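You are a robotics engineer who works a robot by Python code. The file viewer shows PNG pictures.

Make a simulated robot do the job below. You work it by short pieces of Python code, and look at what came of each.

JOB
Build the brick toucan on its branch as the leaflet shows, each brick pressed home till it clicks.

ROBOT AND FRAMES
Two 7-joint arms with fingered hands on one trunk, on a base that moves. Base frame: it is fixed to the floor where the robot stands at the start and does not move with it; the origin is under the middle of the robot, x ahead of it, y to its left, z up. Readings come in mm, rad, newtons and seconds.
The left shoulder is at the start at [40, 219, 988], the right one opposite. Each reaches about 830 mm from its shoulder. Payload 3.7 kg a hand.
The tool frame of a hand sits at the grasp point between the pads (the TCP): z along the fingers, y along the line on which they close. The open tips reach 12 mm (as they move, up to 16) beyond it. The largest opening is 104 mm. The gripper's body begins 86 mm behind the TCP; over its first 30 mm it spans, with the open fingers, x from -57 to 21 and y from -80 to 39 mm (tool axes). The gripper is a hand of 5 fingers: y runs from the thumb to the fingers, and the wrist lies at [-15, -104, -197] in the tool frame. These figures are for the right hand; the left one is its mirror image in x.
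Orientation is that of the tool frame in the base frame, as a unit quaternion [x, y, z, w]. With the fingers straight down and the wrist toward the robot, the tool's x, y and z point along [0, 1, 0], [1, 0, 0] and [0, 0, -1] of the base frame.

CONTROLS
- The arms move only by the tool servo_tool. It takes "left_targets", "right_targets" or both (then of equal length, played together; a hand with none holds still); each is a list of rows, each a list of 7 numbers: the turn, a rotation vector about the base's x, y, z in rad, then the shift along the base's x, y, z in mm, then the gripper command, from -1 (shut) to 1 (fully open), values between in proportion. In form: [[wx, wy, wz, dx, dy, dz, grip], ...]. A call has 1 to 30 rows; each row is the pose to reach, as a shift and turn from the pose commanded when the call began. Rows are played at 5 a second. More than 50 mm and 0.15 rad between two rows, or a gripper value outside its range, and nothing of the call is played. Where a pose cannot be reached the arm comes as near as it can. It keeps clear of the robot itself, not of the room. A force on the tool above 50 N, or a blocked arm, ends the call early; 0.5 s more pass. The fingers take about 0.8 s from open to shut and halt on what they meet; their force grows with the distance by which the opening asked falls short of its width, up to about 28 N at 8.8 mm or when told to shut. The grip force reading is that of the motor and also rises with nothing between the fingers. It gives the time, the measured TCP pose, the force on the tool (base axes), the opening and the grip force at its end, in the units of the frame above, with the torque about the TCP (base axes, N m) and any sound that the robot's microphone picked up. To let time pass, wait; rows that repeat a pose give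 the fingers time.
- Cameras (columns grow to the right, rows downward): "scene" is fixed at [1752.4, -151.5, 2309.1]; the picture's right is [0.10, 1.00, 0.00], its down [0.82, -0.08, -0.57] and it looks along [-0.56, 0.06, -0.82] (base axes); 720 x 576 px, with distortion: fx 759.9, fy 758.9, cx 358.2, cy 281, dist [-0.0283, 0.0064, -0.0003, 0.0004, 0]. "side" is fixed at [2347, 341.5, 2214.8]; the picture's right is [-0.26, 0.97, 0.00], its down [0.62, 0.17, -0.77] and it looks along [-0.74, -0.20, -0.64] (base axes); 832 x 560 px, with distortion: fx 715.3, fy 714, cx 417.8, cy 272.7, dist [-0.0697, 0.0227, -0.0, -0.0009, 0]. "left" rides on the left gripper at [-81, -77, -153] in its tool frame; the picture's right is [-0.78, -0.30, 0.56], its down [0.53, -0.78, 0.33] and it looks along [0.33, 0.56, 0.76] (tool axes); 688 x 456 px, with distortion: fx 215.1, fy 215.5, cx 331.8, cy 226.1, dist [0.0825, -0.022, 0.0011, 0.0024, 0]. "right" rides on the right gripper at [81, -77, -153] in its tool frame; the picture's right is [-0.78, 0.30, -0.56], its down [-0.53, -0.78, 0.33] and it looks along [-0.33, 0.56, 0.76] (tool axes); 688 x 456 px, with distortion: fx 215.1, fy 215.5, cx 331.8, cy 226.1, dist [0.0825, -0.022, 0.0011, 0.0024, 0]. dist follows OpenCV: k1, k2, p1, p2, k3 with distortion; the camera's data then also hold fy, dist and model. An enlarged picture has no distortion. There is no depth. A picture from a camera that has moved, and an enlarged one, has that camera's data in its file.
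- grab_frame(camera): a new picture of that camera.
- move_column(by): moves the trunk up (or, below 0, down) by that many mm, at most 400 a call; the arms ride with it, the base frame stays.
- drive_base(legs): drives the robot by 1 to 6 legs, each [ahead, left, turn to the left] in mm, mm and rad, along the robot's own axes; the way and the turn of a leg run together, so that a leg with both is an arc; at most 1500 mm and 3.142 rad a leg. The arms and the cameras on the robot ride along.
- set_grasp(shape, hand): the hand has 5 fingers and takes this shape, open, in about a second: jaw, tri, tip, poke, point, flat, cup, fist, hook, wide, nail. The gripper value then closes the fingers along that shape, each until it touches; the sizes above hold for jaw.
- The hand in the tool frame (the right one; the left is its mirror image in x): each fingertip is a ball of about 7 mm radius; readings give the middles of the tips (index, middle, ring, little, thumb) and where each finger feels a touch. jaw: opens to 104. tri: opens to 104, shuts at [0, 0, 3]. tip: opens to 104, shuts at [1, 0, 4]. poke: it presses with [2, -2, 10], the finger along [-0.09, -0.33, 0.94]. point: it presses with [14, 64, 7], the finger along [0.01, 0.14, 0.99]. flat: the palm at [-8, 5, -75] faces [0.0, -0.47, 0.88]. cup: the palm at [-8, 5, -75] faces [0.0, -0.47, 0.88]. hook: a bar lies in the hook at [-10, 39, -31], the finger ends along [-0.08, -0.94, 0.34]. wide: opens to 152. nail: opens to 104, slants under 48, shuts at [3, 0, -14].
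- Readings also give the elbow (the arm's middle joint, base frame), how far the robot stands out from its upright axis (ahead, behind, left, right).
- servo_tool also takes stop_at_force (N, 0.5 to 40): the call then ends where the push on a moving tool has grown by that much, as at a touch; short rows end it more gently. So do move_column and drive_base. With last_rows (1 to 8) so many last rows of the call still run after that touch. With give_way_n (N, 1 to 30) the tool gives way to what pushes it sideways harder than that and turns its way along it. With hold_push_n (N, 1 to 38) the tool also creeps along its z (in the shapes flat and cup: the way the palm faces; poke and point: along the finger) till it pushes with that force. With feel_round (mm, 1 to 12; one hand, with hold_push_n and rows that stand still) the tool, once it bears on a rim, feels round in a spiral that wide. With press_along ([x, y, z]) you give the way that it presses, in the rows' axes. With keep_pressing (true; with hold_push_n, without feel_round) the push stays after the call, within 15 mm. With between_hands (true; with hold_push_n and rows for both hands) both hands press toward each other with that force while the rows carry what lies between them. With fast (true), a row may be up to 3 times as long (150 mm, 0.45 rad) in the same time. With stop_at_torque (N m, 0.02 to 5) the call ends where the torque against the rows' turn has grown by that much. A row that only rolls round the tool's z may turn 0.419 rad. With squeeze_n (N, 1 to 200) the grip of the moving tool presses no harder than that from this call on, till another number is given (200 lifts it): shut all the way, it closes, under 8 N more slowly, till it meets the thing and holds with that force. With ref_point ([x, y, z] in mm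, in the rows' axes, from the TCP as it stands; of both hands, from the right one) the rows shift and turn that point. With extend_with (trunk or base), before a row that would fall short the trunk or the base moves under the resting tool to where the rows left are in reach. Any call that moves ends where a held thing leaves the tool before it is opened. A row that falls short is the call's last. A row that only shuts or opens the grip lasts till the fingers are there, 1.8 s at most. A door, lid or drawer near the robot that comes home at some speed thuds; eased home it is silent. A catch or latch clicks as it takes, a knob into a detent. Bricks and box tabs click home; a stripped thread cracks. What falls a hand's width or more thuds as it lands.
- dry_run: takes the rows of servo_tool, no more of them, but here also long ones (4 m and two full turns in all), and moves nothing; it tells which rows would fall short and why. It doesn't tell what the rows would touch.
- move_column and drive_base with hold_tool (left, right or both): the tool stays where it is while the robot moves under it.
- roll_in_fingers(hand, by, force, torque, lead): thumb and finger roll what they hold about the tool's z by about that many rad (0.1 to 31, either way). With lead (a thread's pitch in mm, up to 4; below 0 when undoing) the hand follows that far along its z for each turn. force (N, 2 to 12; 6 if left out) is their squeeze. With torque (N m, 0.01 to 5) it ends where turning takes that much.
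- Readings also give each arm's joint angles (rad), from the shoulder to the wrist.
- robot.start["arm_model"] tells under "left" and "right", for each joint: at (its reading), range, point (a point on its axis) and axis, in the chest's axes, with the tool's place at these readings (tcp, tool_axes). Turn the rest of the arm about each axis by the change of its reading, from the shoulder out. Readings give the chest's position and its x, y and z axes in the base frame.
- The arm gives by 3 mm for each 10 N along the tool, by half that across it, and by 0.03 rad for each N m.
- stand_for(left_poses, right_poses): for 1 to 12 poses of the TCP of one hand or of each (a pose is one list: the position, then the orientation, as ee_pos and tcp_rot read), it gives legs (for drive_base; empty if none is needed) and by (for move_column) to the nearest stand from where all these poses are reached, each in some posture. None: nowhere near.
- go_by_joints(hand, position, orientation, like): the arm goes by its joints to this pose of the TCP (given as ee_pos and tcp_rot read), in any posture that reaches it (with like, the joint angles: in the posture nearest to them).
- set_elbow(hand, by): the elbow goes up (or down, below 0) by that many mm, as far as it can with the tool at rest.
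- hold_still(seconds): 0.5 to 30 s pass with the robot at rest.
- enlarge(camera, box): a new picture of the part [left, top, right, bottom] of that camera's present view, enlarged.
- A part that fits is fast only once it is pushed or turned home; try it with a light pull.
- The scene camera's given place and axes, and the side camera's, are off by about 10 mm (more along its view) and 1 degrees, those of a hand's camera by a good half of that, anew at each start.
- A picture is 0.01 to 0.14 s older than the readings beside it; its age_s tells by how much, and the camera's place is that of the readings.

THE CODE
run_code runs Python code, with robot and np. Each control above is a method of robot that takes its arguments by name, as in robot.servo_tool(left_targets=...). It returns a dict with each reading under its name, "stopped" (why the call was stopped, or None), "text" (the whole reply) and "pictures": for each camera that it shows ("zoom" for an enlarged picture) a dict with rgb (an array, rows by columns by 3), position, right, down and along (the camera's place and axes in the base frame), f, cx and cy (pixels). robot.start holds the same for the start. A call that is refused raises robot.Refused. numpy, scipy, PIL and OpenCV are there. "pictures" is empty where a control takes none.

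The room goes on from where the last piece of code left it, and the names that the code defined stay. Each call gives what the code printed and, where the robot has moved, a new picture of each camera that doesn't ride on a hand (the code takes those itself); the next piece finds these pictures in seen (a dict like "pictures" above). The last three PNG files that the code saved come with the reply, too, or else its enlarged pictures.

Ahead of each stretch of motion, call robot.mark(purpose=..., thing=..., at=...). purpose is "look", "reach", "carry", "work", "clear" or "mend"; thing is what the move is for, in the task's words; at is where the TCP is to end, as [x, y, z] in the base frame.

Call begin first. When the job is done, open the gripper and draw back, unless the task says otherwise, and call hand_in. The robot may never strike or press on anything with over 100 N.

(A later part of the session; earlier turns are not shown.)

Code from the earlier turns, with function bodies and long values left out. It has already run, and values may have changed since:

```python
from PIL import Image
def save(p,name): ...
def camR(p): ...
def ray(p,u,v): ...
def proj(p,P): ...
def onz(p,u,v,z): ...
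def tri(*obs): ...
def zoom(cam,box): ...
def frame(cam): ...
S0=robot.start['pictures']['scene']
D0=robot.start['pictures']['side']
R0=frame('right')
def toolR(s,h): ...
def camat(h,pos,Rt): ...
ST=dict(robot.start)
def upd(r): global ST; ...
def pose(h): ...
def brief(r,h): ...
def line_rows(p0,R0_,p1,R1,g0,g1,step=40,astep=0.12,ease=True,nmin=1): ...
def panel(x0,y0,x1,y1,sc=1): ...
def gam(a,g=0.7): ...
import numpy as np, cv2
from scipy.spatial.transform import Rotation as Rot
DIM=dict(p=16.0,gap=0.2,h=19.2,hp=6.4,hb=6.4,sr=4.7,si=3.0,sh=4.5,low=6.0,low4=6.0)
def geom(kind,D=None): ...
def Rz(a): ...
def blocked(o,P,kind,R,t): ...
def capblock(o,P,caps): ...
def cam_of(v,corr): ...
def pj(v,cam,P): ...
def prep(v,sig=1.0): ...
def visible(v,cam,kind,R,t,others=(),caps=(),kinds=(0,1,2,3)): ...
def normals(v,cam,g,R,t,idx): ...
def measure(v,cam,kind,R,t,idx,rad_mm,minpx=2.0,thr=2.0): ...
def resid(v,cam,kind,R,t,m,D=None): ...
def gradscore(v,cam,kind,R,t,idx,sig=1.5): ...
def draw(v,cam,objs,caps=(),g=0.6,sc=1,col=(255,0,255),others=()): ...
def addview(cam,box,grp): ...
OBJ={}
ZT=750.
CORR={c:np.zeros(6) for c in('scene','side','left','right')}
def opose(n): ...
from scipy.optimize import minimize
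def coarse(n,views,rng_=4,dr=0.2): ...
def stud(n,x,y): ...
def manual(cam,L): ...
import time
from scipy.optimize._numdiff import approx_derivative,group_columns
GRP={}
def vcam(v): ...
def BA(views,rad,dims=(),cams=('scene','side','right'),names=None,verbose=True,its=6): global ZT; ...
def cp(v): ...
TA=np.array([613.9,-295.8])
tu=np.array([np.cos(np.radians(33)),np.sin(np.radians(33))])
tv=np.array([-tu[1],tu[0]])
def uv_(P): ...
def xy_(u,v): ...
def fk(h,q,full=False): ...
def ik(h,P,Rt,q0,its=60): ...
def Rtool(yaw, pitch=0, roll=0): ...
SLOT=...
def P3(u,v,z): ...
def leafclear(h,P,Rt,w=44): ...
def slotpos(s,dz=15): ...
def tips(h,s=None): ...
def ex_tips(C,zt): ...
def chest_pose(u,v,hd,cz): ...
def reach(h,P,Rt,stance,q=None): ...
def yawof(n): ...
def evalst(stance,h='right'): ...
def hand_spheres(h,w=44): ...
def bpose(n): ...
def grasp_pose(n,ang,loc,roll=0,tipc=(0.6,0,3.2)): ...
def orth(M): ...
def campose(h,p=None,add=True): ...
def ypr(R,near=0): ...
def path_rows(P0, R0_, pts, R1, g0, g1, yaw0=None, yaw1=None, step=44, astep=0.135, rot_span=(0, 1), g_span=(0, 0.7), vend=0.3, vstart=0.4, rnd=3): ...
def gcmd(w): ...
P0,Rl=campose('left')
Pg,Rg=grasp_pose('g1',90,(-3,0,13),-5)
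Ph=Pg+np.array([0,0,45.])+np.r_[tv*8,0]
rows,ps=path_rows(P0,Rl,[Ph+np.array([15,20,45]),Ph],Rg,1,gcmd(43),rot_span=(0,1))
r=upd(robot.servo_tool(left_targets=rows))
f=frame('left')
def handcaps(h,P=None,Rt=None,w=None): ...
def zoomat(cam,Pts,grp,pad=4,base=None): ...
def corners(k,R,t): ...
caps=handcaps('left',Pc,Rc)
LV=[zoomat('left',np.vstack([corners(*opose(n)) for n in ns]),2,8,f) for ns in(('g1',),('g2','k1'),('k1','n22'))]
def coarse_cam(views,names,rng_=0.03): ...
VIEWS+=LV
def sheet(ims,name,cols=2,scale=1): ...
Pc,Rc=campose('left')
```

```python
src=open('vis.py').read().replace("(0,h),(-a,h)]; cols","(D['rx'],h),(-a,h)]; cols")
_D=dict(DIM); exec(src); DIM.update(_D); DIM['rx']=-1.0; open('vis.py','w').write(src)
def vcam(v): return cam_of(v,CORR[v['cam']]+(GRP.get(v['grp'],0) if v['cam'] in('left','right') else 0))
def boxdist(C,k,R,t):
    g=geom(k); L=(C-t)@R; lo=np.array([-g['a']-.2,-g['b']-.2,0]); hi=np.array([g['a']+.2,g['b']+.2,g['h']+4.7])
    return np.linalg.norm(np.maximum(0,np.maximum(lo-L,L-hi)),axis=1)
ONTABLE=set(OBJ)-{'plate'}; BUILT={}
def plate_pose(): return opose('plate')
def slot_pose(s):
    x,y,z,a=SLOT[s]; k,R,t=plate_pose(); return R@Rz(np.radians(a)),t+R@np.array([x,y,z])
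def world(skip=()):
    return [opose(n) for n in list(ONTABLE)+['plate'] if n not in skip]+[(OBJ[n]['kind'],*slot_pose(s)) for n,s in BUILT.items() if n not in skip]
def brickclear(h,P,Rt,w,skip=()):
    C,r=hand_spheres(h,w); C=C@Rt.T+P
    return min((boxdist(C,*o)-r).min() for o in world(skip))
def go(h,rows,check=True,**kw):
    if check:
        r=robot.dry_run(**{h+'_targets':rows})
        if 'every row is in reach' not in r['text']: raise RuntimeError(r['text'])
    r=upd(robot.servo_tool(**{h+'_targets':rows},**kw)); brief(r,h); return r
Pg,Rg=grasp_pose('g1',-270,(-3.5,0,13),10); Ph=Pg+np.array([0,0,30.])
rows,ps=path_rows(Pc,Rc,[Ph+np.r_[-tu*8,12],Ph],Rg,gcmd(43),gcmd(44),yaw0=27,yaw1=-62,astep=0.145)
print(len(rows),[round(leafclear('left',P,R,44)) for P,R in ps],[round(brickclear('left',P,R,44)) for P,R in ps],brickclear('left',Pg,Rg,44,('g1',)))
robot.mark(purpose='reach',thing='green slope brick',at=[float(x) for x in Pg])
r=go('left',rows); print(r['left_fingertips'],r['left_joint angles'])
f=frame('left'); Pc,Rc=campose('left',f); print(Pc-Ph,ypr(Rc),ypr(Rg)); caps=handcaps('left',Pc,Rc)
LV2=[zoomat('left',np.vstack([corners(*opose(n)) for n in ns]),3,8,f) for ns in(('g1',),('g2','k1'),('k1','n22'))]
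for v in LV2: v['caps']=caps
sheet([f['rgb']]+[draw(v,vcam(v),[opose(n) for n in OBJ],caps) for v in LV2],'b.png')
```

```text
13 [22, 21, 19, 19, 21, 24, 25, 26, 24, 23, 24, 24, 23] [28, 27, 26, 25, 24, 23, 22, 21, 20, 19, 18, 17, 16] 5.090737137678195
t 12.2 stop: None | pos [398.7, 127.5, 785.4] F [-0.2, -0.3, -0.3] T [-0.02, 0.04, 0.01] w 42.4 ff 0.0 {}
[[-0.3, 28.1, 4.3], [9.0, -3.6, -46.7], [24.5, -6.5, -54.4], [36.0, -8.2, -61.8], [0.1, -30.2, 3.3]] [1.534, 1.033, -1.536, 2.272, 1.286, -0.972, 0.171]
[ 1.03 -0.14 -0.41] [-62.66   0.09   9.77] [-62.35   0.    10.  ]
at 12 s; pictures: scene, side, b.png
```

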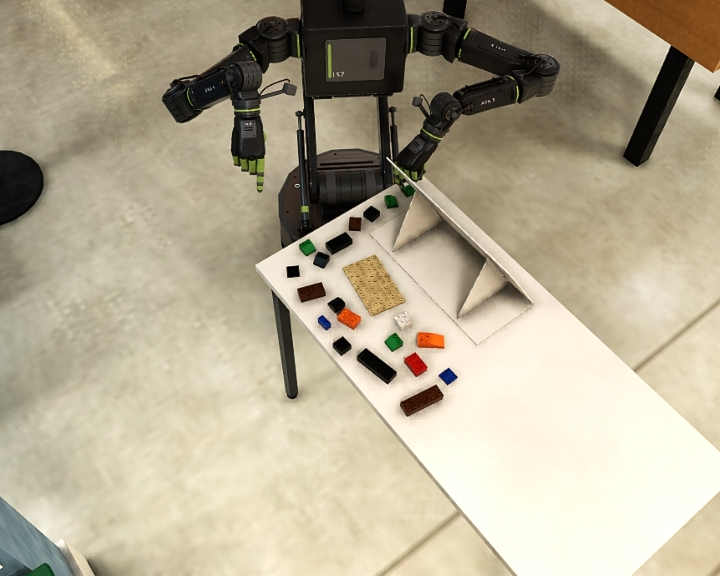

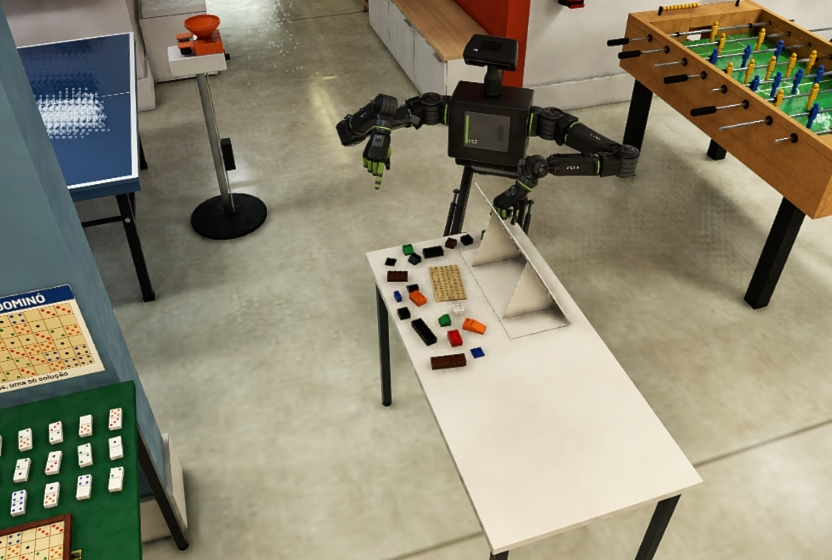

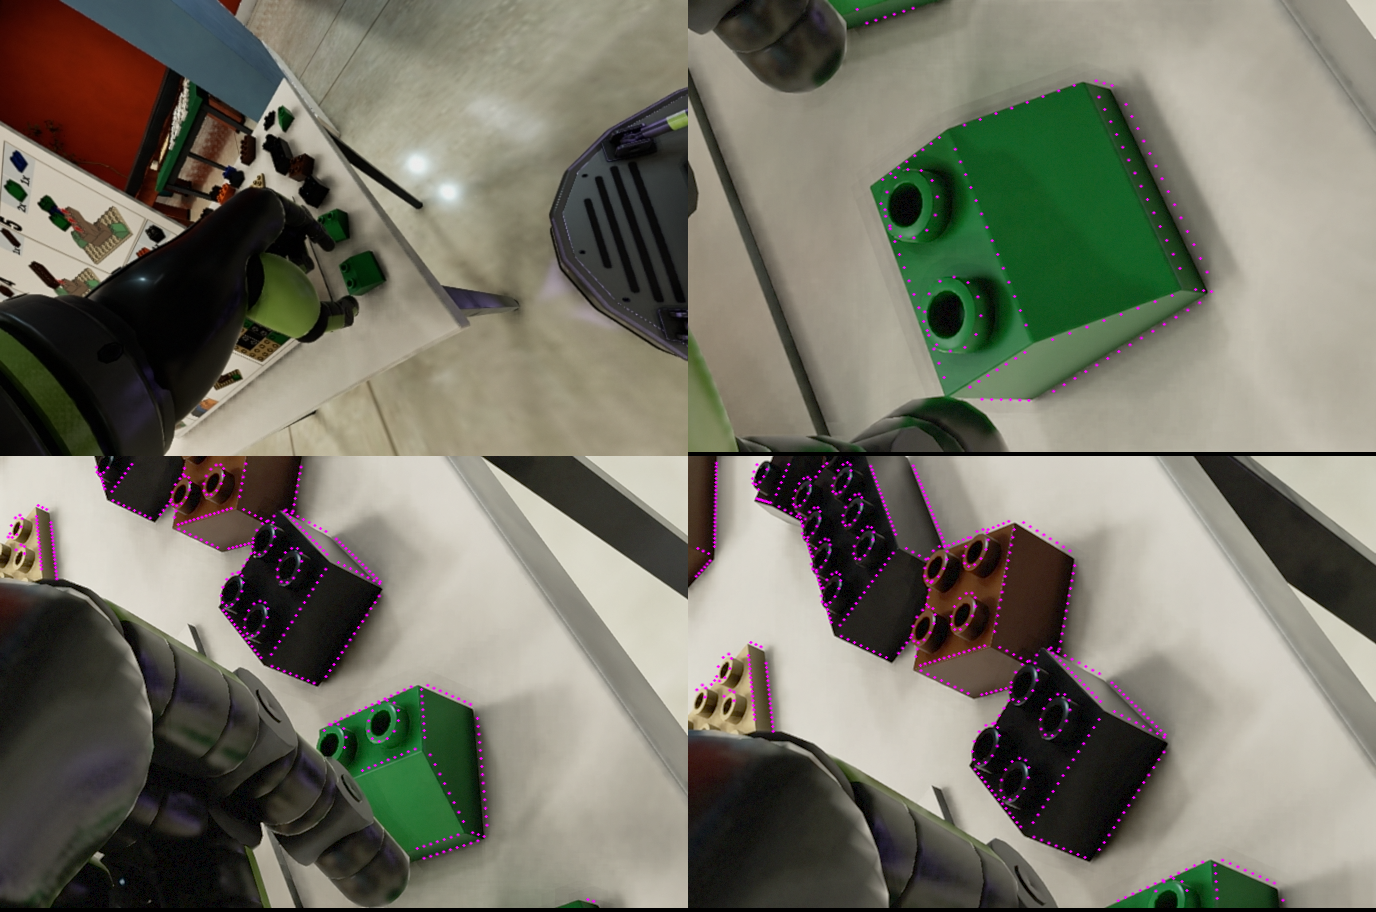

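```python
VIEWS+=LV2
for rad in(1.5,0.8): BA(VIEWS,rad,cams=('scene','side','right','left'),verbose=rad<1,its=4)
print(GRP)
def straight(P0,R0_,P1,R1,g,fr=(0.35,0.7,0.92,1.0)):
    w=Rot.from_matrix(R1@R0_.T).as_rotvec(); return [[float(x) for x in(*(w*min(1,s*1.4)),*((P1-P0)*np.array([min(1,s*1.6),min(1,s*1.6),s])),g)] for s in fr]
Pg,Rg=grasp_pose('g1',-270,(-3.5,0,13),10,tipc=(0,-1,3.8))
Pc,Rc=campose('left')
r=go('left',straight(Pc,Rc,Pg,Rg,gcmd(44)))
Pc,Rc=campose('left'); print('err',Pc-Pg,ypr(Rc)-ypr(Rg))
r=go('left',[[0,0,0,0,0,0,-1]],check=False); print(r['text'])
f=frame('left'); Pc,Rc=campose('left',f); caps=handcaps('left',Pc,Rc)
v=zoomat('left',corners(*opose('g1')),4,14,f)
sheet([draw(v,vcam(v),[opose('g1')],caps,sc=1.5)],'b.png',1)
```

```text
ZT 739.69 +- 0.64 {} med 0.22 prior 13.1 sd obj0 [0.48 0.46]
   scene [ -3.52  -6.65 -13.01   0.36  -0.36   1.29] sd [2.29 1.15 0.87 0.03 0.06 0.07]
   side [-1.15  6.34  5.35  0.36 -0.14 -0.18] sd [2.93 1.24 1.17 0.03 0.07 0.06]
   right [-2.5  -2.15  1.78 -0.13  0.3   0.11] sd [0.75 0.77 0.74 0.12 0.12 0.13]
   left [-1.59 -2.51  1.81  0.07  0.39 -0.02] sd [0.59 0.56 0.59 0.1  0.09 0.1 ]
{1: array([-0.04, -0.03,  0.03, -0.  ,  0.  ,  0.  ]), 2: array([ 0.03, -0.06,  0.5 ,  0.  ,  0.  , -0.  ]), 3: array([-0.05,  0.02, -0.47, -0.  ,  0.  ,  0.  ])}
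t 13.2 stop: None | pos [399.7, 125.8, 755.9] F [0.2, 0.9, -0.2] T [-0.01, -0.01, 0.0] w 42.4 ff 0.0 {}
err [-0.7   0.09  0.19] [0.15 0.27 0.25]
t 14.7 stop: None | pos [400.0, 125.8, 756.0] F [-0.9, -0.9, 0.0] T [0.03, 0.01, 0.02] w 24.3 ff 28.1 {}
clock: 14.7
left_ee_pos: [400.0, 125.8, 756.0]
left_tcp_rot: [0.967, 0.239, 0.088, -0.024]
left_force: [-0.9, -0.9, 0.0]
left_mean force: [0.06, 0.1, -0.03]
left_ft_torque: [0.03, 0.01, 0.02]
left_width: 24.3
left_finger_force: 28.1
left_shape: tip
left_fingertips: [[-1.6, 20.0, 3.7], [9.7, -4.2, -53.3], [25.4, -6.6, -60.0], [35.7, -7.8, -66.1], [1.4, -20.3, 2.2]]
left_touch: [[-1.0, 15.9, 4.9], -, -, -, [1.2, -15.1, 2.3]]
left_joint angles: [1.461, 1.023, -1.581, 2.272, 1.15, -0.929, 0.216]
left_elbow: [221.5, 478.0, 970.0]
right_ee_pos: [501.2, -264.1, 967.4]
right_tcp_rot: [0.707, 0.707, -0.001, -0.002]
right_force: [-0.8, -0.1, 0.4]
right_mean force: [-0.14, 0.01, 0.06]
right_ft_torque: [-0.02, 0.0, 0.01]
right_width: 103.9
right_finger_force: 0.1
right_shape: tip
right_fingertips: [[0.2, 58.5, 2.3], [-8.5, -4.1, -46.5], [-25.1, -8.1, -54.8], [-35.4, -8.3, -62.3], [-0.2, -61.2, 1.8]]
right_joint angles: [1.442, 0.871, -0.771, 1.841, 1.148, -1.829, 0.721]
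right_elbow: [254.5, -454.6, 977.8]
left joints allow a turn about the tool's z of: [3.491, -2.269]
trunk travel left (down, up): [-225.0, 246.0]
robot x, y, heading: [0.4, 0.3, 0.005]
stands out: [569.0, 427.0, 541.0, 532.0]
chest position: [1.8, -0.9, 988.8]
chest axes: [[1.0, 0.0, -0.0012], [0.0, 1.0, 0.0002], [0.0012, -0.0002, 1.0]]
at 15 s; pictures: scene, side, b.png
```

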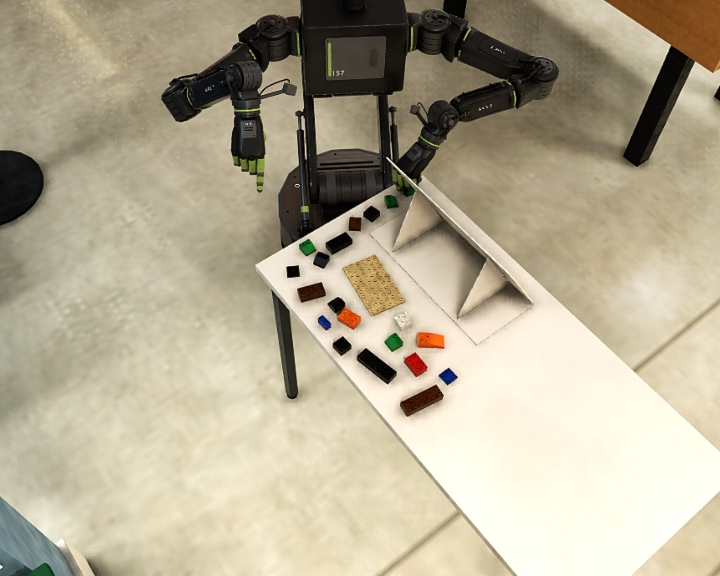

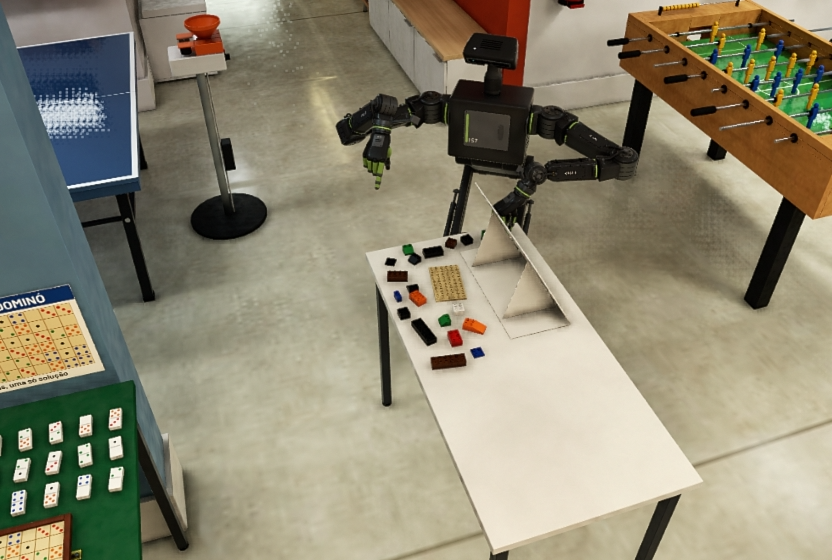

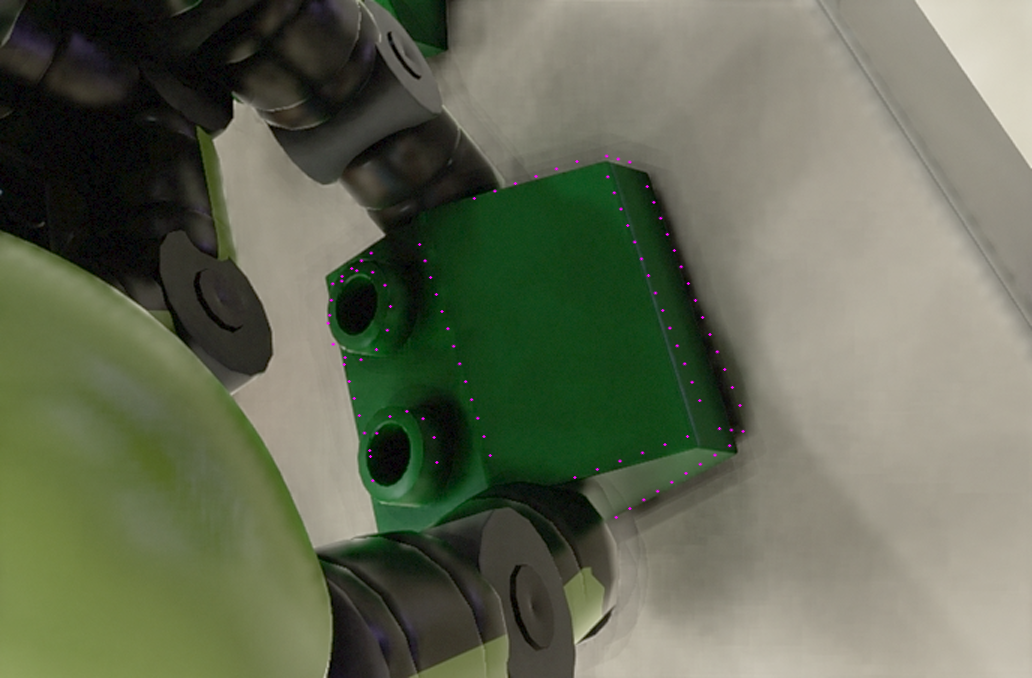

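```python
ONTABLE.discard('g1'); HELD={'left':'g1'}
for v in VIEWS: pass
PL,RL=campose('left'); PR,RR=campose('right')
Pg,Rg=grasp_pose('g2',-90,(-3.5,0,13),8,tipc=(0,-1,3.6)); Ph=Pg+np.array([0,0,36.])
endL=np.array([390,340,840.])
rl,pl=path_rows(PL,RL,[PL+np.r_[-tu*5,60],endL],Rtool(-25,0,10),-1,-1,yaw0=-62,yaw1=-25,rot_span=(0.25,1),step=38,vstart=0.3)
rr,pr_=path_rows(PR,RR,[np.array([440,-90,880.]),Ph+np.r_[-tu*12,35],Ph],Rg,1,gcmd(44),step=36,rot_span=(0,0.7))
n=max(len(rl),len(rr)); print(len(rl),len(rr))
rl+=[rl[-1]]*(n-len(rl)); pl+=[pl[-1]]*(n-len(pl)); rr+=[rr[-1]]*(n-len(rr)); pr_+=[pr_[-1]]*(n-len(pr_))
def hh(a,b):
    C1,r1=hand_spheres('left');C2,r2=hand_spheres('right'); A=C1@a[1].T+a[0];B=C2@b[1].T+b[0]
    return (np.linalg.norm(A[:,None]-B[None],axis=2)-r1[:,None]-r2[None]).min()
print([round(leafclear('left',*p,32)) for p in pl],[round(leafclear('right',*p,(r[6]+1)*52)) for p,r in zip(pr_,rr)],[round(hh(a,b)) for a,b in zip(pl,pr_)],brickclear('right',Pg,Rg,44,('g2',)))
r=robot.dry_run(left_targets=rl,right_targets=rr); print(r['text'][:300])
if 'every row is in reach' in r['text'] and min(leafclear('right',*p,(r[6]+1)*52) for p,r in zip(pr_,rr))>12 and min(hh(a,b) for a,b in zip(pl,pr_))>30:
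    robot.mark(purpose='reach',thing='second green slope brick',at=[float(x) for x in Pg])
    r=upd(robot.servo_tool(left_targets=rl,right_targets=rr)); brief(r,'left'); brief(r,'right'); print(r['right_fingertips'],r['right_joint angles'])
    f=frame('right'); Pc,Rc=campose('right',f); print(Pc-Ph,ypr(Rc),ypr(Rg)); caps=handcaps('right',Pc,Rc)
    RV=[zoomat('right',corners(*opose('g2')),5,10,f)]
    for v in RV: v['caps']=caps; v['skip']=('g1',)
    sheet([f['rgb']]+[draw(v,vcam(v),world(),caps) for v in RV],'b.png')
```

```text
10 13
[17, 30, 39, 53, 78, 102, 127, 149, 165, 173, 173, 173, 173] [233, 214, 196, 181, 157, 132, 111, 89, 67, 43, 25, 22, 21] [331, 290, 274, 267, 263, 242, 222, 203, 180, 154, 129, 124, 124] 28.08679076352704
every row is in reach
left fingertips at the last pose, as now bent (base frame): [[408.0, 330.0, 836.0], [386.0, 341.0, 894.0], [390.0, 356.0, 904.0], [393.0, 365.0, 911.0], [373.0, 350.0, 838.0]]
right fingertips at the last pose, as now bent (base frame): [[494.0, 77.0, 792.0], [435.0, 53.0, 839.
t 18.3 stop: None | pos [388.7, 339.5, 840.5] F [-0.6, 0.1, -0.3] T [-0.03, 0.01, -0.02] w 23.9 ff 28.0 {}
t 18.3 stop: None | pos [438.3, 70.0, 793.8] F [0.3, 0.1, 1.1] T [-0.03, 0.01, -0.03] w 42.4 ff 0.1 {}
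[[-0.2, 28.8, 4.4], [-8.5, -4.1, -46.5], [-24.4, -7.5, -55.1], [-35.4, -8.3, -62.3], [-0.5, -30.6, 3.8]] [1.311, 0.223, -1.309, 1.943, 0.752, -1.658, 1.459]
[ 1.   -1.08  1.19] [ 7.37 -0.25  7.93] [7.4 0.  8. ]
at 18 s; pictures: scene, side, b.png
```

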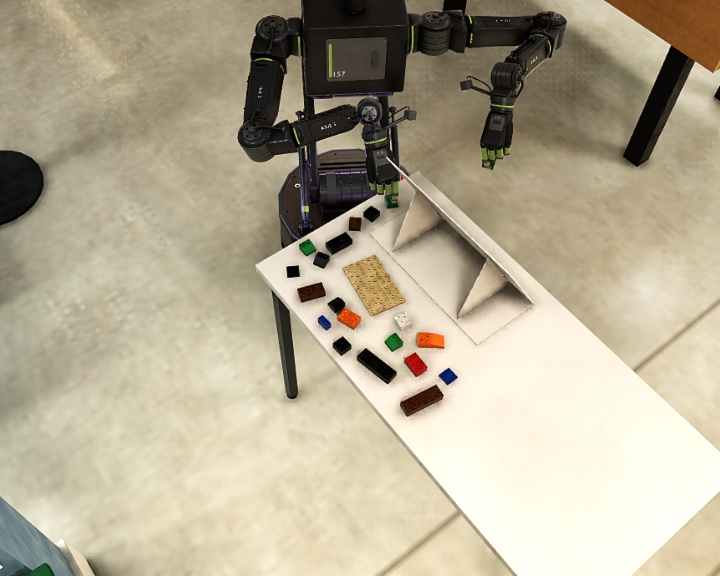

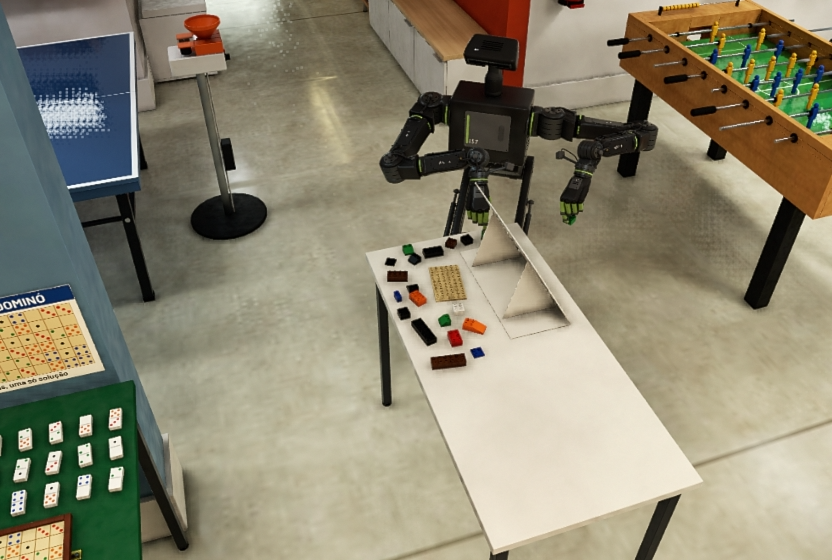

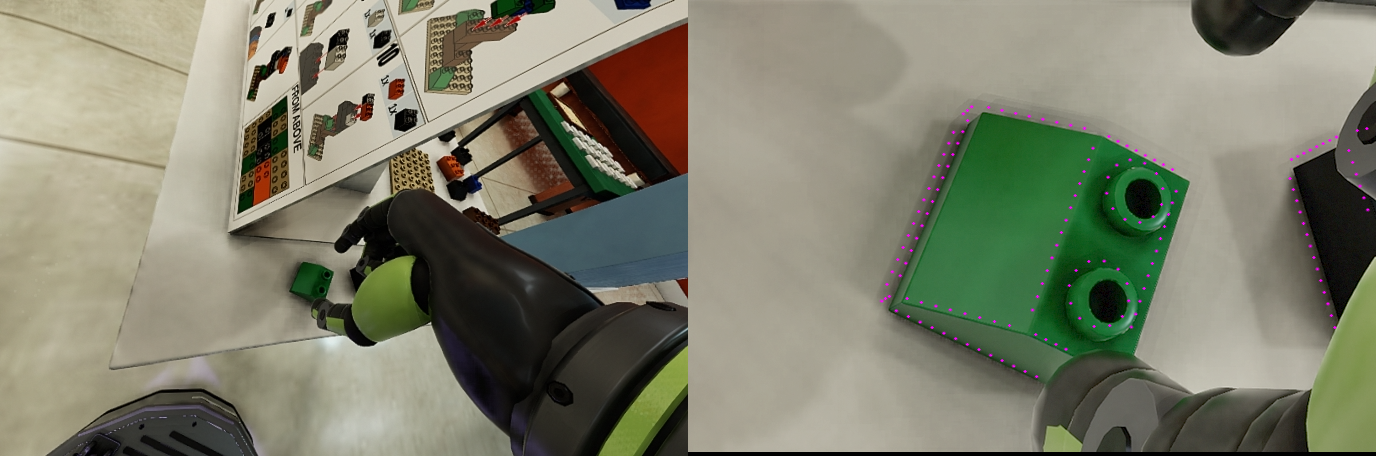

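```python
ONT0=set(OBJ)
VIEWS+=RV
def setgamma(gm):
    global prep
    def prep(v,sig=1.0):
        k=('G',sig,gm)
        if k not in v:
            im=np.asarray(v['p']['rgb']).astype(np.float32); im=255*((im+3)/258)**gm
            v[k]=cv2.GaussianBlur(im,(0,0),sig)
        return v[k]
ALLD=('gap','h','hp','hb','sr','si','sh','low','low4','rx')
for gm in (0.5,1.0):
    setgamma(gm); print('gamma',gm)
    for rad in(1.5,0.8): BA(VIEWS,rad,dims=ALLD,cams=('scene','side','right','left'),verbose=rad<1,its=4)
print(GRP)
```

```text
gamma 0.5
ZT 740.03 +- 0.64 {'gap': (0.65, np.float64(0.03)), 'h': (18.9, np.float64(0.06)), 'hp': (6.07, np.float64(0.12)), 'hb': (6.1, np.float64(0.07)), 'sr': (4.58, np.float64(0.01)), 'si': (2.88, np.float64(0.01)), 'sh': (4.23, np.float64(0.03)), 'low': (6.82, np.float64(0.13)), 'low4': (6.78, np.float64(0.17)), 'rx': (-0.04, np.float64(0.1))} med 0.2 prior 12.8 sd obj0 [0.48 0.45]
   scene [ -2.07  -6.17 -11.98   0.34  -0.32   1.3 ] sd [2.17 1.13 0.93 0.03 0.06 0.06]
   side [ 0.15  6.9   6.65  0.34 -0.11 -0.17] sd [2.69 1.23 1.25 0.03 0.06 0.05]
   right [-2.51 -2.37  1.86 -0.17  0.29  0.11] sd [0.68 0.69 0.67 0.1  0.11 0.12]
   left [-1.6  -2.59  2.06  0.07  0.41  0.  ] sd [0.59 0.56 0.6  0.09 0.09 0.1 ]
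gamma 1.0
ZT 740.02 +- 0.65 {'gap': (0.6, np.float64(0.03)), 'h': (18.92, np.float64(0.06)), 'hp': (6.1, np.float64(0.13)), 'hb': (6.14, np.float64(0.07)), 'sr': (4.57, np.float64(0.01)), 'si': (2.89, np.float64(0.01)), 'sh': (4.23, np.float64(0.03)), 'low': (6.84, np.float64(0.14)), 'low4': (6.82, np.float64(0.17)), 'rx': (-0.02, np.float64(0.12))} med 0.19 prior 12.6 sd obj0 [0.48 0.45]
   scene [ -2.18  -6.13 -12.15   0.34  -0.32   1.31] sd [2.19 1.17 0.93 0.03 0.06 0.06]
   side [ 0.62  6.73  6.55  0.35 -0.1  -0.18] sd [2.71 1.27 1.25 0.03 0.06 0.05]
   right [-2.44 -2.38  1.84 -0.17  0.31  0.12] sd [0.69 0.69 0.69 0.1  0.11 0.12]
   left [-1.63 -2.58  1.99  0.08  0.4   0.01] sd [0.59 0.56 0.6  0.09 0.09 0.1 ]
{1: array([-0.11,  0.07, -0.01,  0.  ,  0.  ,  0.  ]), 2: array([ 0.05, -0.04,  0.35,  0.  ,  0.  , -0.  ]), 3: array([-0.07,  0.  , -0.31, -0.  ,  0.  ,  0.  ]), 5: array([ 0.07, -0.1 ,  0.04, -0.  , -0.  , -0.  ])}
at 18 s; pictures: none, as the robot has not moved
```

```python
setgamma(0.7); DIM['rx']=-0.6
def move(o,x,c):
    k,R,t=o; dR=Rot.from_rotvec(x[3:]).as_matrix(); return (k,dR@R,c+dR@(t-c)+x[:3])
def fit6(views,objs,sig,others=(),c=None,rads=(2.0,1.2,0.7,0.6),search=0,extra=None,x0=None,wobj=None):
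    # rigid shift/turn (base axes, about c) of objs that fits the pictures; sig: prior widths
    c=objs[0][2] if c is None else c; sig=np.array(sig,float); x=np.zeros(6) if x0 is None else np.array(x0,float); cams=[vcam(v) for v in views]
    def vis(x):
        O=[move(o,x,c) for o in objs]; L=[]
        for v,cm in zip(views,cams):
            for i,o in enumerate(O):
                idx=visible(v,cm,*o,[q for j,q in enumerate(O) if j!=i]+list(others),v.get('caps',()))
                if len(idx)>=6: L.append((v,cm,i,idx))
        return L
    if search:
        L=vis(x); sc=np.array([1,1,1,.03,.03,.03])
        f=lambda x,s:-sum(gradscore(v,cm,*move(objs[i],x,c),idx,s) for v,cm,i,idx in L)+1.5*((x/sig)**2).sum()
        g=np.arange(-search,search+.01,0.75); ya=[0] if sig[5]<0.02 else np.linspace(-0.1,0.1,5)
        b=min([(f(x+np.array([a,b_,0,0,0,y]),3.0),a,b_,y) for a in g for b_ in g for y in ya]); x=x+[b[1],b[2],0,0,0,b[3]]
        s2=np.minimum(sc,sig); x=minimize(lambda z:f(z*s2,3.0),x/s2,method='Powell',options=dict(xtol=0.03,ftol=1e-3)).x*s2
    for rad in rads:
        M=[(v,cm,i,measure(v,cm,*move(objs[i],x,c),idx,rad,thr=1.2)) for v,cm,i,idx in vis(x)]; M=[m for m in M if len(m[3]['idx'])>3]
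        if not M: return x,dict(n=0)
        def f(x): return np.concatenate([resid(v,cm,*move(objs[i],x,c),m)/max(0.6,0.1*m['ppm']) for v,cm,i,m in M])
        pf=lambda x:np.r_[x/sig,extra(x) if extra else []]
        w0=np.concatenate([m['w']*(wobj[i] if wobj else 1) for _,_,i,m in M])*0.4
        for it in range(3):
            r=f(x); J=approx_derivative(f,x,method='3-point',abs_step=1e-5); rp=pf(x); Jp=approx_derivative(pf,x,method='3-point',abs_step=1e-5); dx=np.zeros(6)
            for k in range(4):
                w=w0**2/(1+((r+J@dx)/max(1,rad*1.5))**2); Hs=J.T@(J*w[:,None])+Jp.T@Jp; dx=-np.linalg.solve(Hs,J.T@(w*r)+Jp.T@rp)
            x=x+dx
    r=f(x); sd=np.sqrt(np.diag(np.linalg.inv(Hs)))
    return x,dict(n=len(r),inl=round(float((np.abs(r)<1).mean()),2),sd=np.r_[sd[:3],np.degrees(sd[3:])].round(2).tolist())
def fx(x): return np.r_[x[:3],np.degrees(x[3:])].round(2).tolist()
INH={}
def set_inhand(h,n,R,t,P,Rt): INH[h]=(OBJ[n]['kind'],Rt.T@R,Rt.T@(t-P))
def held(h,P,Rt): k,R,t=INH[h]; return (k,Rt@R,Rt@t+P)
GI=[100]
def fit_held(h,others=(),search=1.5,sig=(1.5,1.5,1.0,.06,.06,.06),f=None):
    f=f or frame(h); P,Rt=campose(h,f); GI[0]+=1; o=held(h,P,Rt)
    v=zoomat(h,corners(*o),GI[0],5,f); v['caps']=handcaps(h,P,Rt)
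    x,info=fit6([v],[o],sig,others,c=P,search=search)
    o=move(o,x,P); INH[h]=(o[0],Rt.T@o[1],Rt.T@(o[2]-P))
    print('held',fx(x),info,'in tool',INH[h][2]); return v,o
Pg1,Rg1=grasp_pose('g1',-270,(-3.5,0,13),10,tipc=(0,-1,3.8)); set_inhand('left','g1',*bpose('g1'),Pg1,Rg1)
vL,oL=fit_held('left')
def refit_table(h,n,f=None,search=1.5):
    f=f or frame(h); P,Rt=campose(h,f); GI[0]+=1
    v=zoomat(h,corners(*opose(n)),GI[0],8,f); v['caps']=handcaps(h,P,Rt)
    x,info=fit6([v],[opose(n)],(2,2,0.4,.002,.002,.03),world((n,)),search=search)
    o=move(opose(n),x,opose(n)[2]); print(n,'on table',fx(x),info); return v,o,P,Rt
def grasp_from(o,ang,loc,roll=0,tipc=(0,-0.5,3.6)):
    k,R,t=o; Rt=Rtool(np.degrees(np.arctan2(R[1,0],R[0,0]))+ang,0,roll); return R@np.array(loc,float)+t-Rt@np.array(tipc),Rt
v,o,Pc,Rc=refit_table('right','g2')
Pg,Rg=grasp_from(o,-90,(-3.5,0,13),8)
r=go('right',straight(Pc,Rc,Pg,Rg,gcmd(44)))
Pc,Rc=campose('right'); print('err',Pc-Pg,ypr(Rc)-ypr(Rg))
r=go('right',[[0,0,0,0,0,0,-1]],check=False); print(r['right_fingertips'],r.get('right_touch'))
set_inhand('right','g2',o[1],o[2],Pc,Rc); HELD['right']='g2'; ONTABLE.discard('g2')
vR,oR=fit_held('right')
sheet([draw(vL,vcam(vL),[oL],vL['caps']),draw(vR,vcam(vR),[oR],vR['caps'])],'b.png')
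```

```text
held [0.71, -0.23, -0.28, -1.31, 0.57, 0.51] {'n': 124, 'inl': 0.76, 'sd': [0.26, 0.15, 0.32, 0.44, 0.43, 0.32]} in tool [-6.07 -0.22 16.14]
g2 on table [-0.09, -1.38, 0.26, -0.01, -0.01, -0.03] {'n': 147, 'inl': 0.76, 'sd': [0.13, 0.08, 0.28, 0.11, 0.11, 0.22]}
t 19.4 stop: None | pos [435.7, 69.4, 755.5] F [-0.1, -0.1, -0.1] T [-0.06, -0.02, 0.01] w 42.4 ff 0.0 {}
err [-0.83  0.58 -0.18] [-0.12  0.36 -0.04]
t 20.9 stop: None | pos [435.8, 69.3, 755.7] F [0.1, 0.5, 0.2] T [0.01, -0.01, 0.0] w 23.9 ff 28.1 {}
[[-0.2, 19.7, 4.3], [-9.2, -4.0, -53.5], [-24.7, -6.9, -61.6], [-35.8, -6.9, -65.6], [0.0, -20.0, 3.2]] [[0.5, 15.7, 4.4], None, None, None, [-0.8, -14.8, 3.4]]
held [-1.37, 0.03, 0.47, -0.74, 0.55, -0.1] {'n': 127, 'inl': 0.66, 'sd': [0.22, 0.14, 0.41, 0.49, 0.48, 0.29]} in tool [ 1.08 -1.18 16.27]
at 21 s; pictures: scene, side, b.png
```

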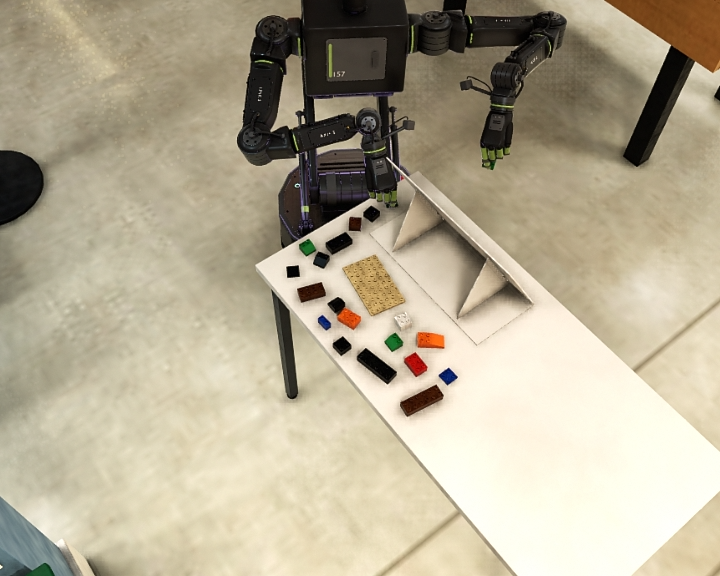

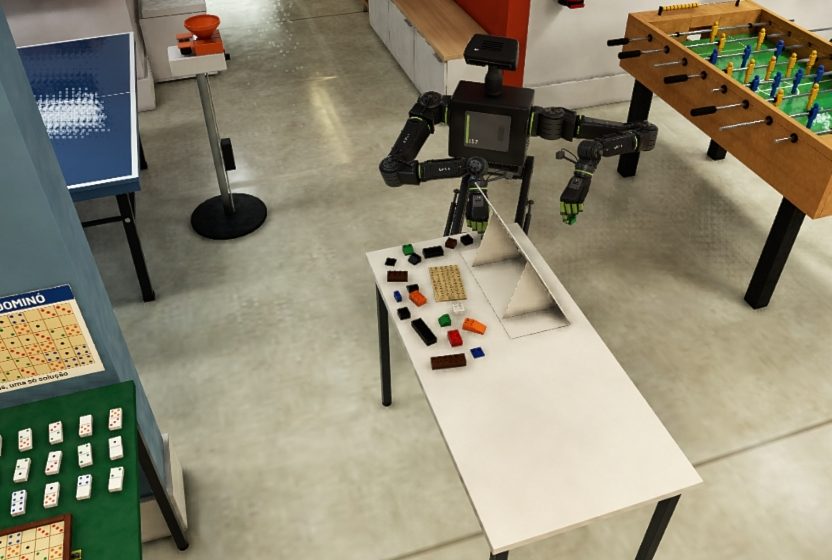

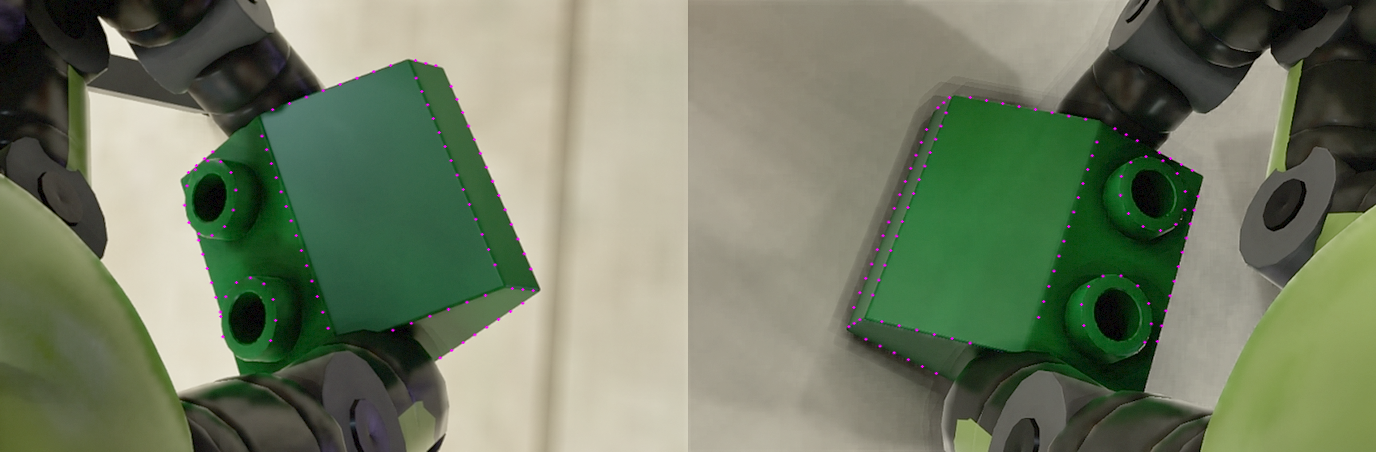

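```python
DIM['rx']=0.0
PY=yawof('plate')
opts={'n24':[90,-90],'n22':[0,90],'n26':[90],'bp':[90,180],'g3':[90],'g4':[-90],'r23':[180],'k26':[90],'ks2':[-90],'k24':[90,-90],'k1':[0,90],'w22':[0,90],'k2':[90,180],'o23':[90],'ks1':[-90],'b12':[90],'os':[90],'kp':[0,90]}
def stance_score(stc):
    out={}
    for n,A in opts.items():
        b=-9
        for a in A:
            y=(yawof(n)+a-stc[2]+90)%360-90
            if y>150: continue
            for dz in (45,):
                q,e,mg=reach('right',np.r_[OBJ[n]['x'][:2],ZT+dz],Rtool(yawof(n)+a),stc); m=-e/100 if e>2 else min(mg.min(),q[3]-0.45)
            b=max(b,m)
        out[n]=b
    for sl,y in(('gL',90),('gB',180),('gF',180),('kp',90),('os',90)):
        q,e,mg=reach('right',slotpos(sl,35),Rtool(PY+y),stc); out['@'+sl]=-e/100 if e>2 else min(mg.min(),q[3]-0.45)
    q,e,mg=reach('left',slotpos('gR',25),Rtool(PY+90,0,10),stc); out['L']=-e/100 if e>2 else min(mg.min(),q[3]-0.45)
    return out
t0=time.time()
for u,v in((-10,-290),(40,-295),(90,-290)):
    for hd in(94,101,108):
        for cz in(990,1070):
            o=stance_score((u,v,hd,cz)); w=sorted(o.items(),key=lambda t:t[1])[:5]; print((u,v,hd,cz),[(k,round(float(x),2)) for k,x in w])
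print(time.time()-t0)
```

```text
(-10, -290, 94, 990) [('k1', -0.98), ('n26', -0.37), ('r23', -0.3), ('@gB', -0.15), ('os', -0.04)]
(-10, -290, 94, 1070) [('k1', -1.66), ('n26', -0.43), ('r23', -0.34), ('os', -0.14), ('@gB', -0.13)]
(-10, -290, 101, 990) [('n26', -0.09), ('r23', -0.09), ('k1', 0.15), ('L', 0.18), ('os', 0.23)]
(-10, -290, 101, 1070) [('n26', -0.19), ('r23', -0.03), ('k1', 0.13), ('os', 0.14), ('L', 0.17)]
(-10, -290, 108, 990) [('L', 0.01), ('n26', 0.13), ('r23', 0.24), ('ks2', 0.25), ('o23', 0.36)]
(-10, -290, 108, 1070) [('L', -0.04), ('n26', 0.03), ('r23', 0.2), ('ks2', 0.3), ('k1', 0.34)]
(40, -295, 94, 990) [('k1', -2.75), ('n22', -0.27), ('n26', -0.14), ('r23', -0.12), ('@gB', -0.02)]
(40, -295, 94, 1070) [('k1', -2.84), ('n22', -0.63), ('n26', -0.05), ('r23', -0.04), ('@gB', -0.0)]
(40, -295, 101, 990) [('k1', -0.32), ('n22', 0.2), ('n26', 0.25), ('r23', 0.29), ('k24', 0.31)]
(40, -295, 101, 1070) [('k1', -0.75), ('n22', 0.18), ('n26', 0.19), ('r23', 0.22), ('k24', 0.29)]
(40, -295, 108, 990) [('L', 0.2), ('k1', 0.21), ('ks2', 0.27), ('n26', 0.29), ('o23', 0.33)]
(40, -295, 108, 1070) [('k1', 0.19), ('L', 0.19), ('ks2', 0.32), ('n26', 0.37), ('o23', 0.37)]
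(90, -290, 94, 990) [('k1', -3.31), ('n22', -1.18), ('k24', 0.0), ('g3', 0.09), ('ks1', 0.09)]
(90, -290, 94, 1070) [('k1', -3.45), ('n22', -1.45), ('k24', -0.28), ('ks1', 0.07), ('g3', 0.1)]
(90, -290, 101, 990) [('k1', -1.54), ('n22', 0.09), ('g3', 0.2), ('k24', 0.21), ('ks1', 0.27)]
(90, -290, 101, 1070) [('k1', -0.88), ('n22', 0.06), ('k24', 0.19), ('g3', 0.21), ('ks1', 0.27)]
(90, -290, 108, 990) [('k1', 0.07), ('ks2', 0.28), ('o23', 0.28), ('n22', 0.29), ('k26', 0.29)]
(90, -290, 108, 1070) [('k1', 0.04), ('n22', 0.27), ('g3', 0.33), ('ks2', 0.33), ('o23', 0.33)]
17.74510908126831
at 21 s; pictures: none, as the robot has not moved
```

```python
R0c=cp(dict(cam='right',p=R0,grp=1)); Sx=cp(dict(cam='scene',p=S0,grp=0)); Dx=cp(dict(cam='side',p=D0,grp=0))
for z in(0,100,200): print(z,[uv_(onz(R0c,*q,z)) for q in((352,257),(345,228),(405,252))],[uv_(onz(Dx,*q,z)) for q in((170,433),(184,500),(188,545))],[uv_(onz(Sx,*q,z)) for q in((60,539),(92,575))])
print('dom',[uv_(onz(R0c,*q,750)) for q in((411,47),(441,158))],uv_(onz(Dx,135,381,750)))
a=zoom('side',[60,330,260,560]); b=zoom('scene',[0,460,160,576])
Image.fromarray(np.hstack([a['rgb'][:563],b['rgb'][:563]])).save('a.png')
Image.fromarray(np.asarray(R0['rgb'])[20:300,300:688]).resize((1164,840),Image.LANCZOS).save('b.png')
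```

```text
0 [array([ 107.36, -771.61]), array([ 316.16, -761.07]), array([  119.93, -1351.81])] [array([ -74.58, -787.17]), array([ 238.79, -759.53]), array([ 417.71, -761.08])] [array([  11.  , -790.93]), array([ 163.36, -762.39])]
100 [array([  89.5 , -685.02]), array([ 279.65, -675.42]), array([  100.95, -1213.42])] [array([  10.42, -770.01]), array([ 309.58, -743.62]), array([ 480.4, -745.1])] [array([  55.03, -778.49]), array([ 200.82, -751.17])]
200 [array([  71.63, -598.43]), array([ 243.15, -589.77]), array([   81.96, -1075.02])] [array([  95.42, -752.84]), array([ 380.38, -727.71]), array([ 543.08, -729.11])] [array([  99.05, -766.04]), array([ 238.29, -739.96])]
dom [array([1078.09, -811.6 ]), array([ 375.84, -725.77])] [ 355.97 -738.39]
at 21 s; pictures: a.png, b.png
```

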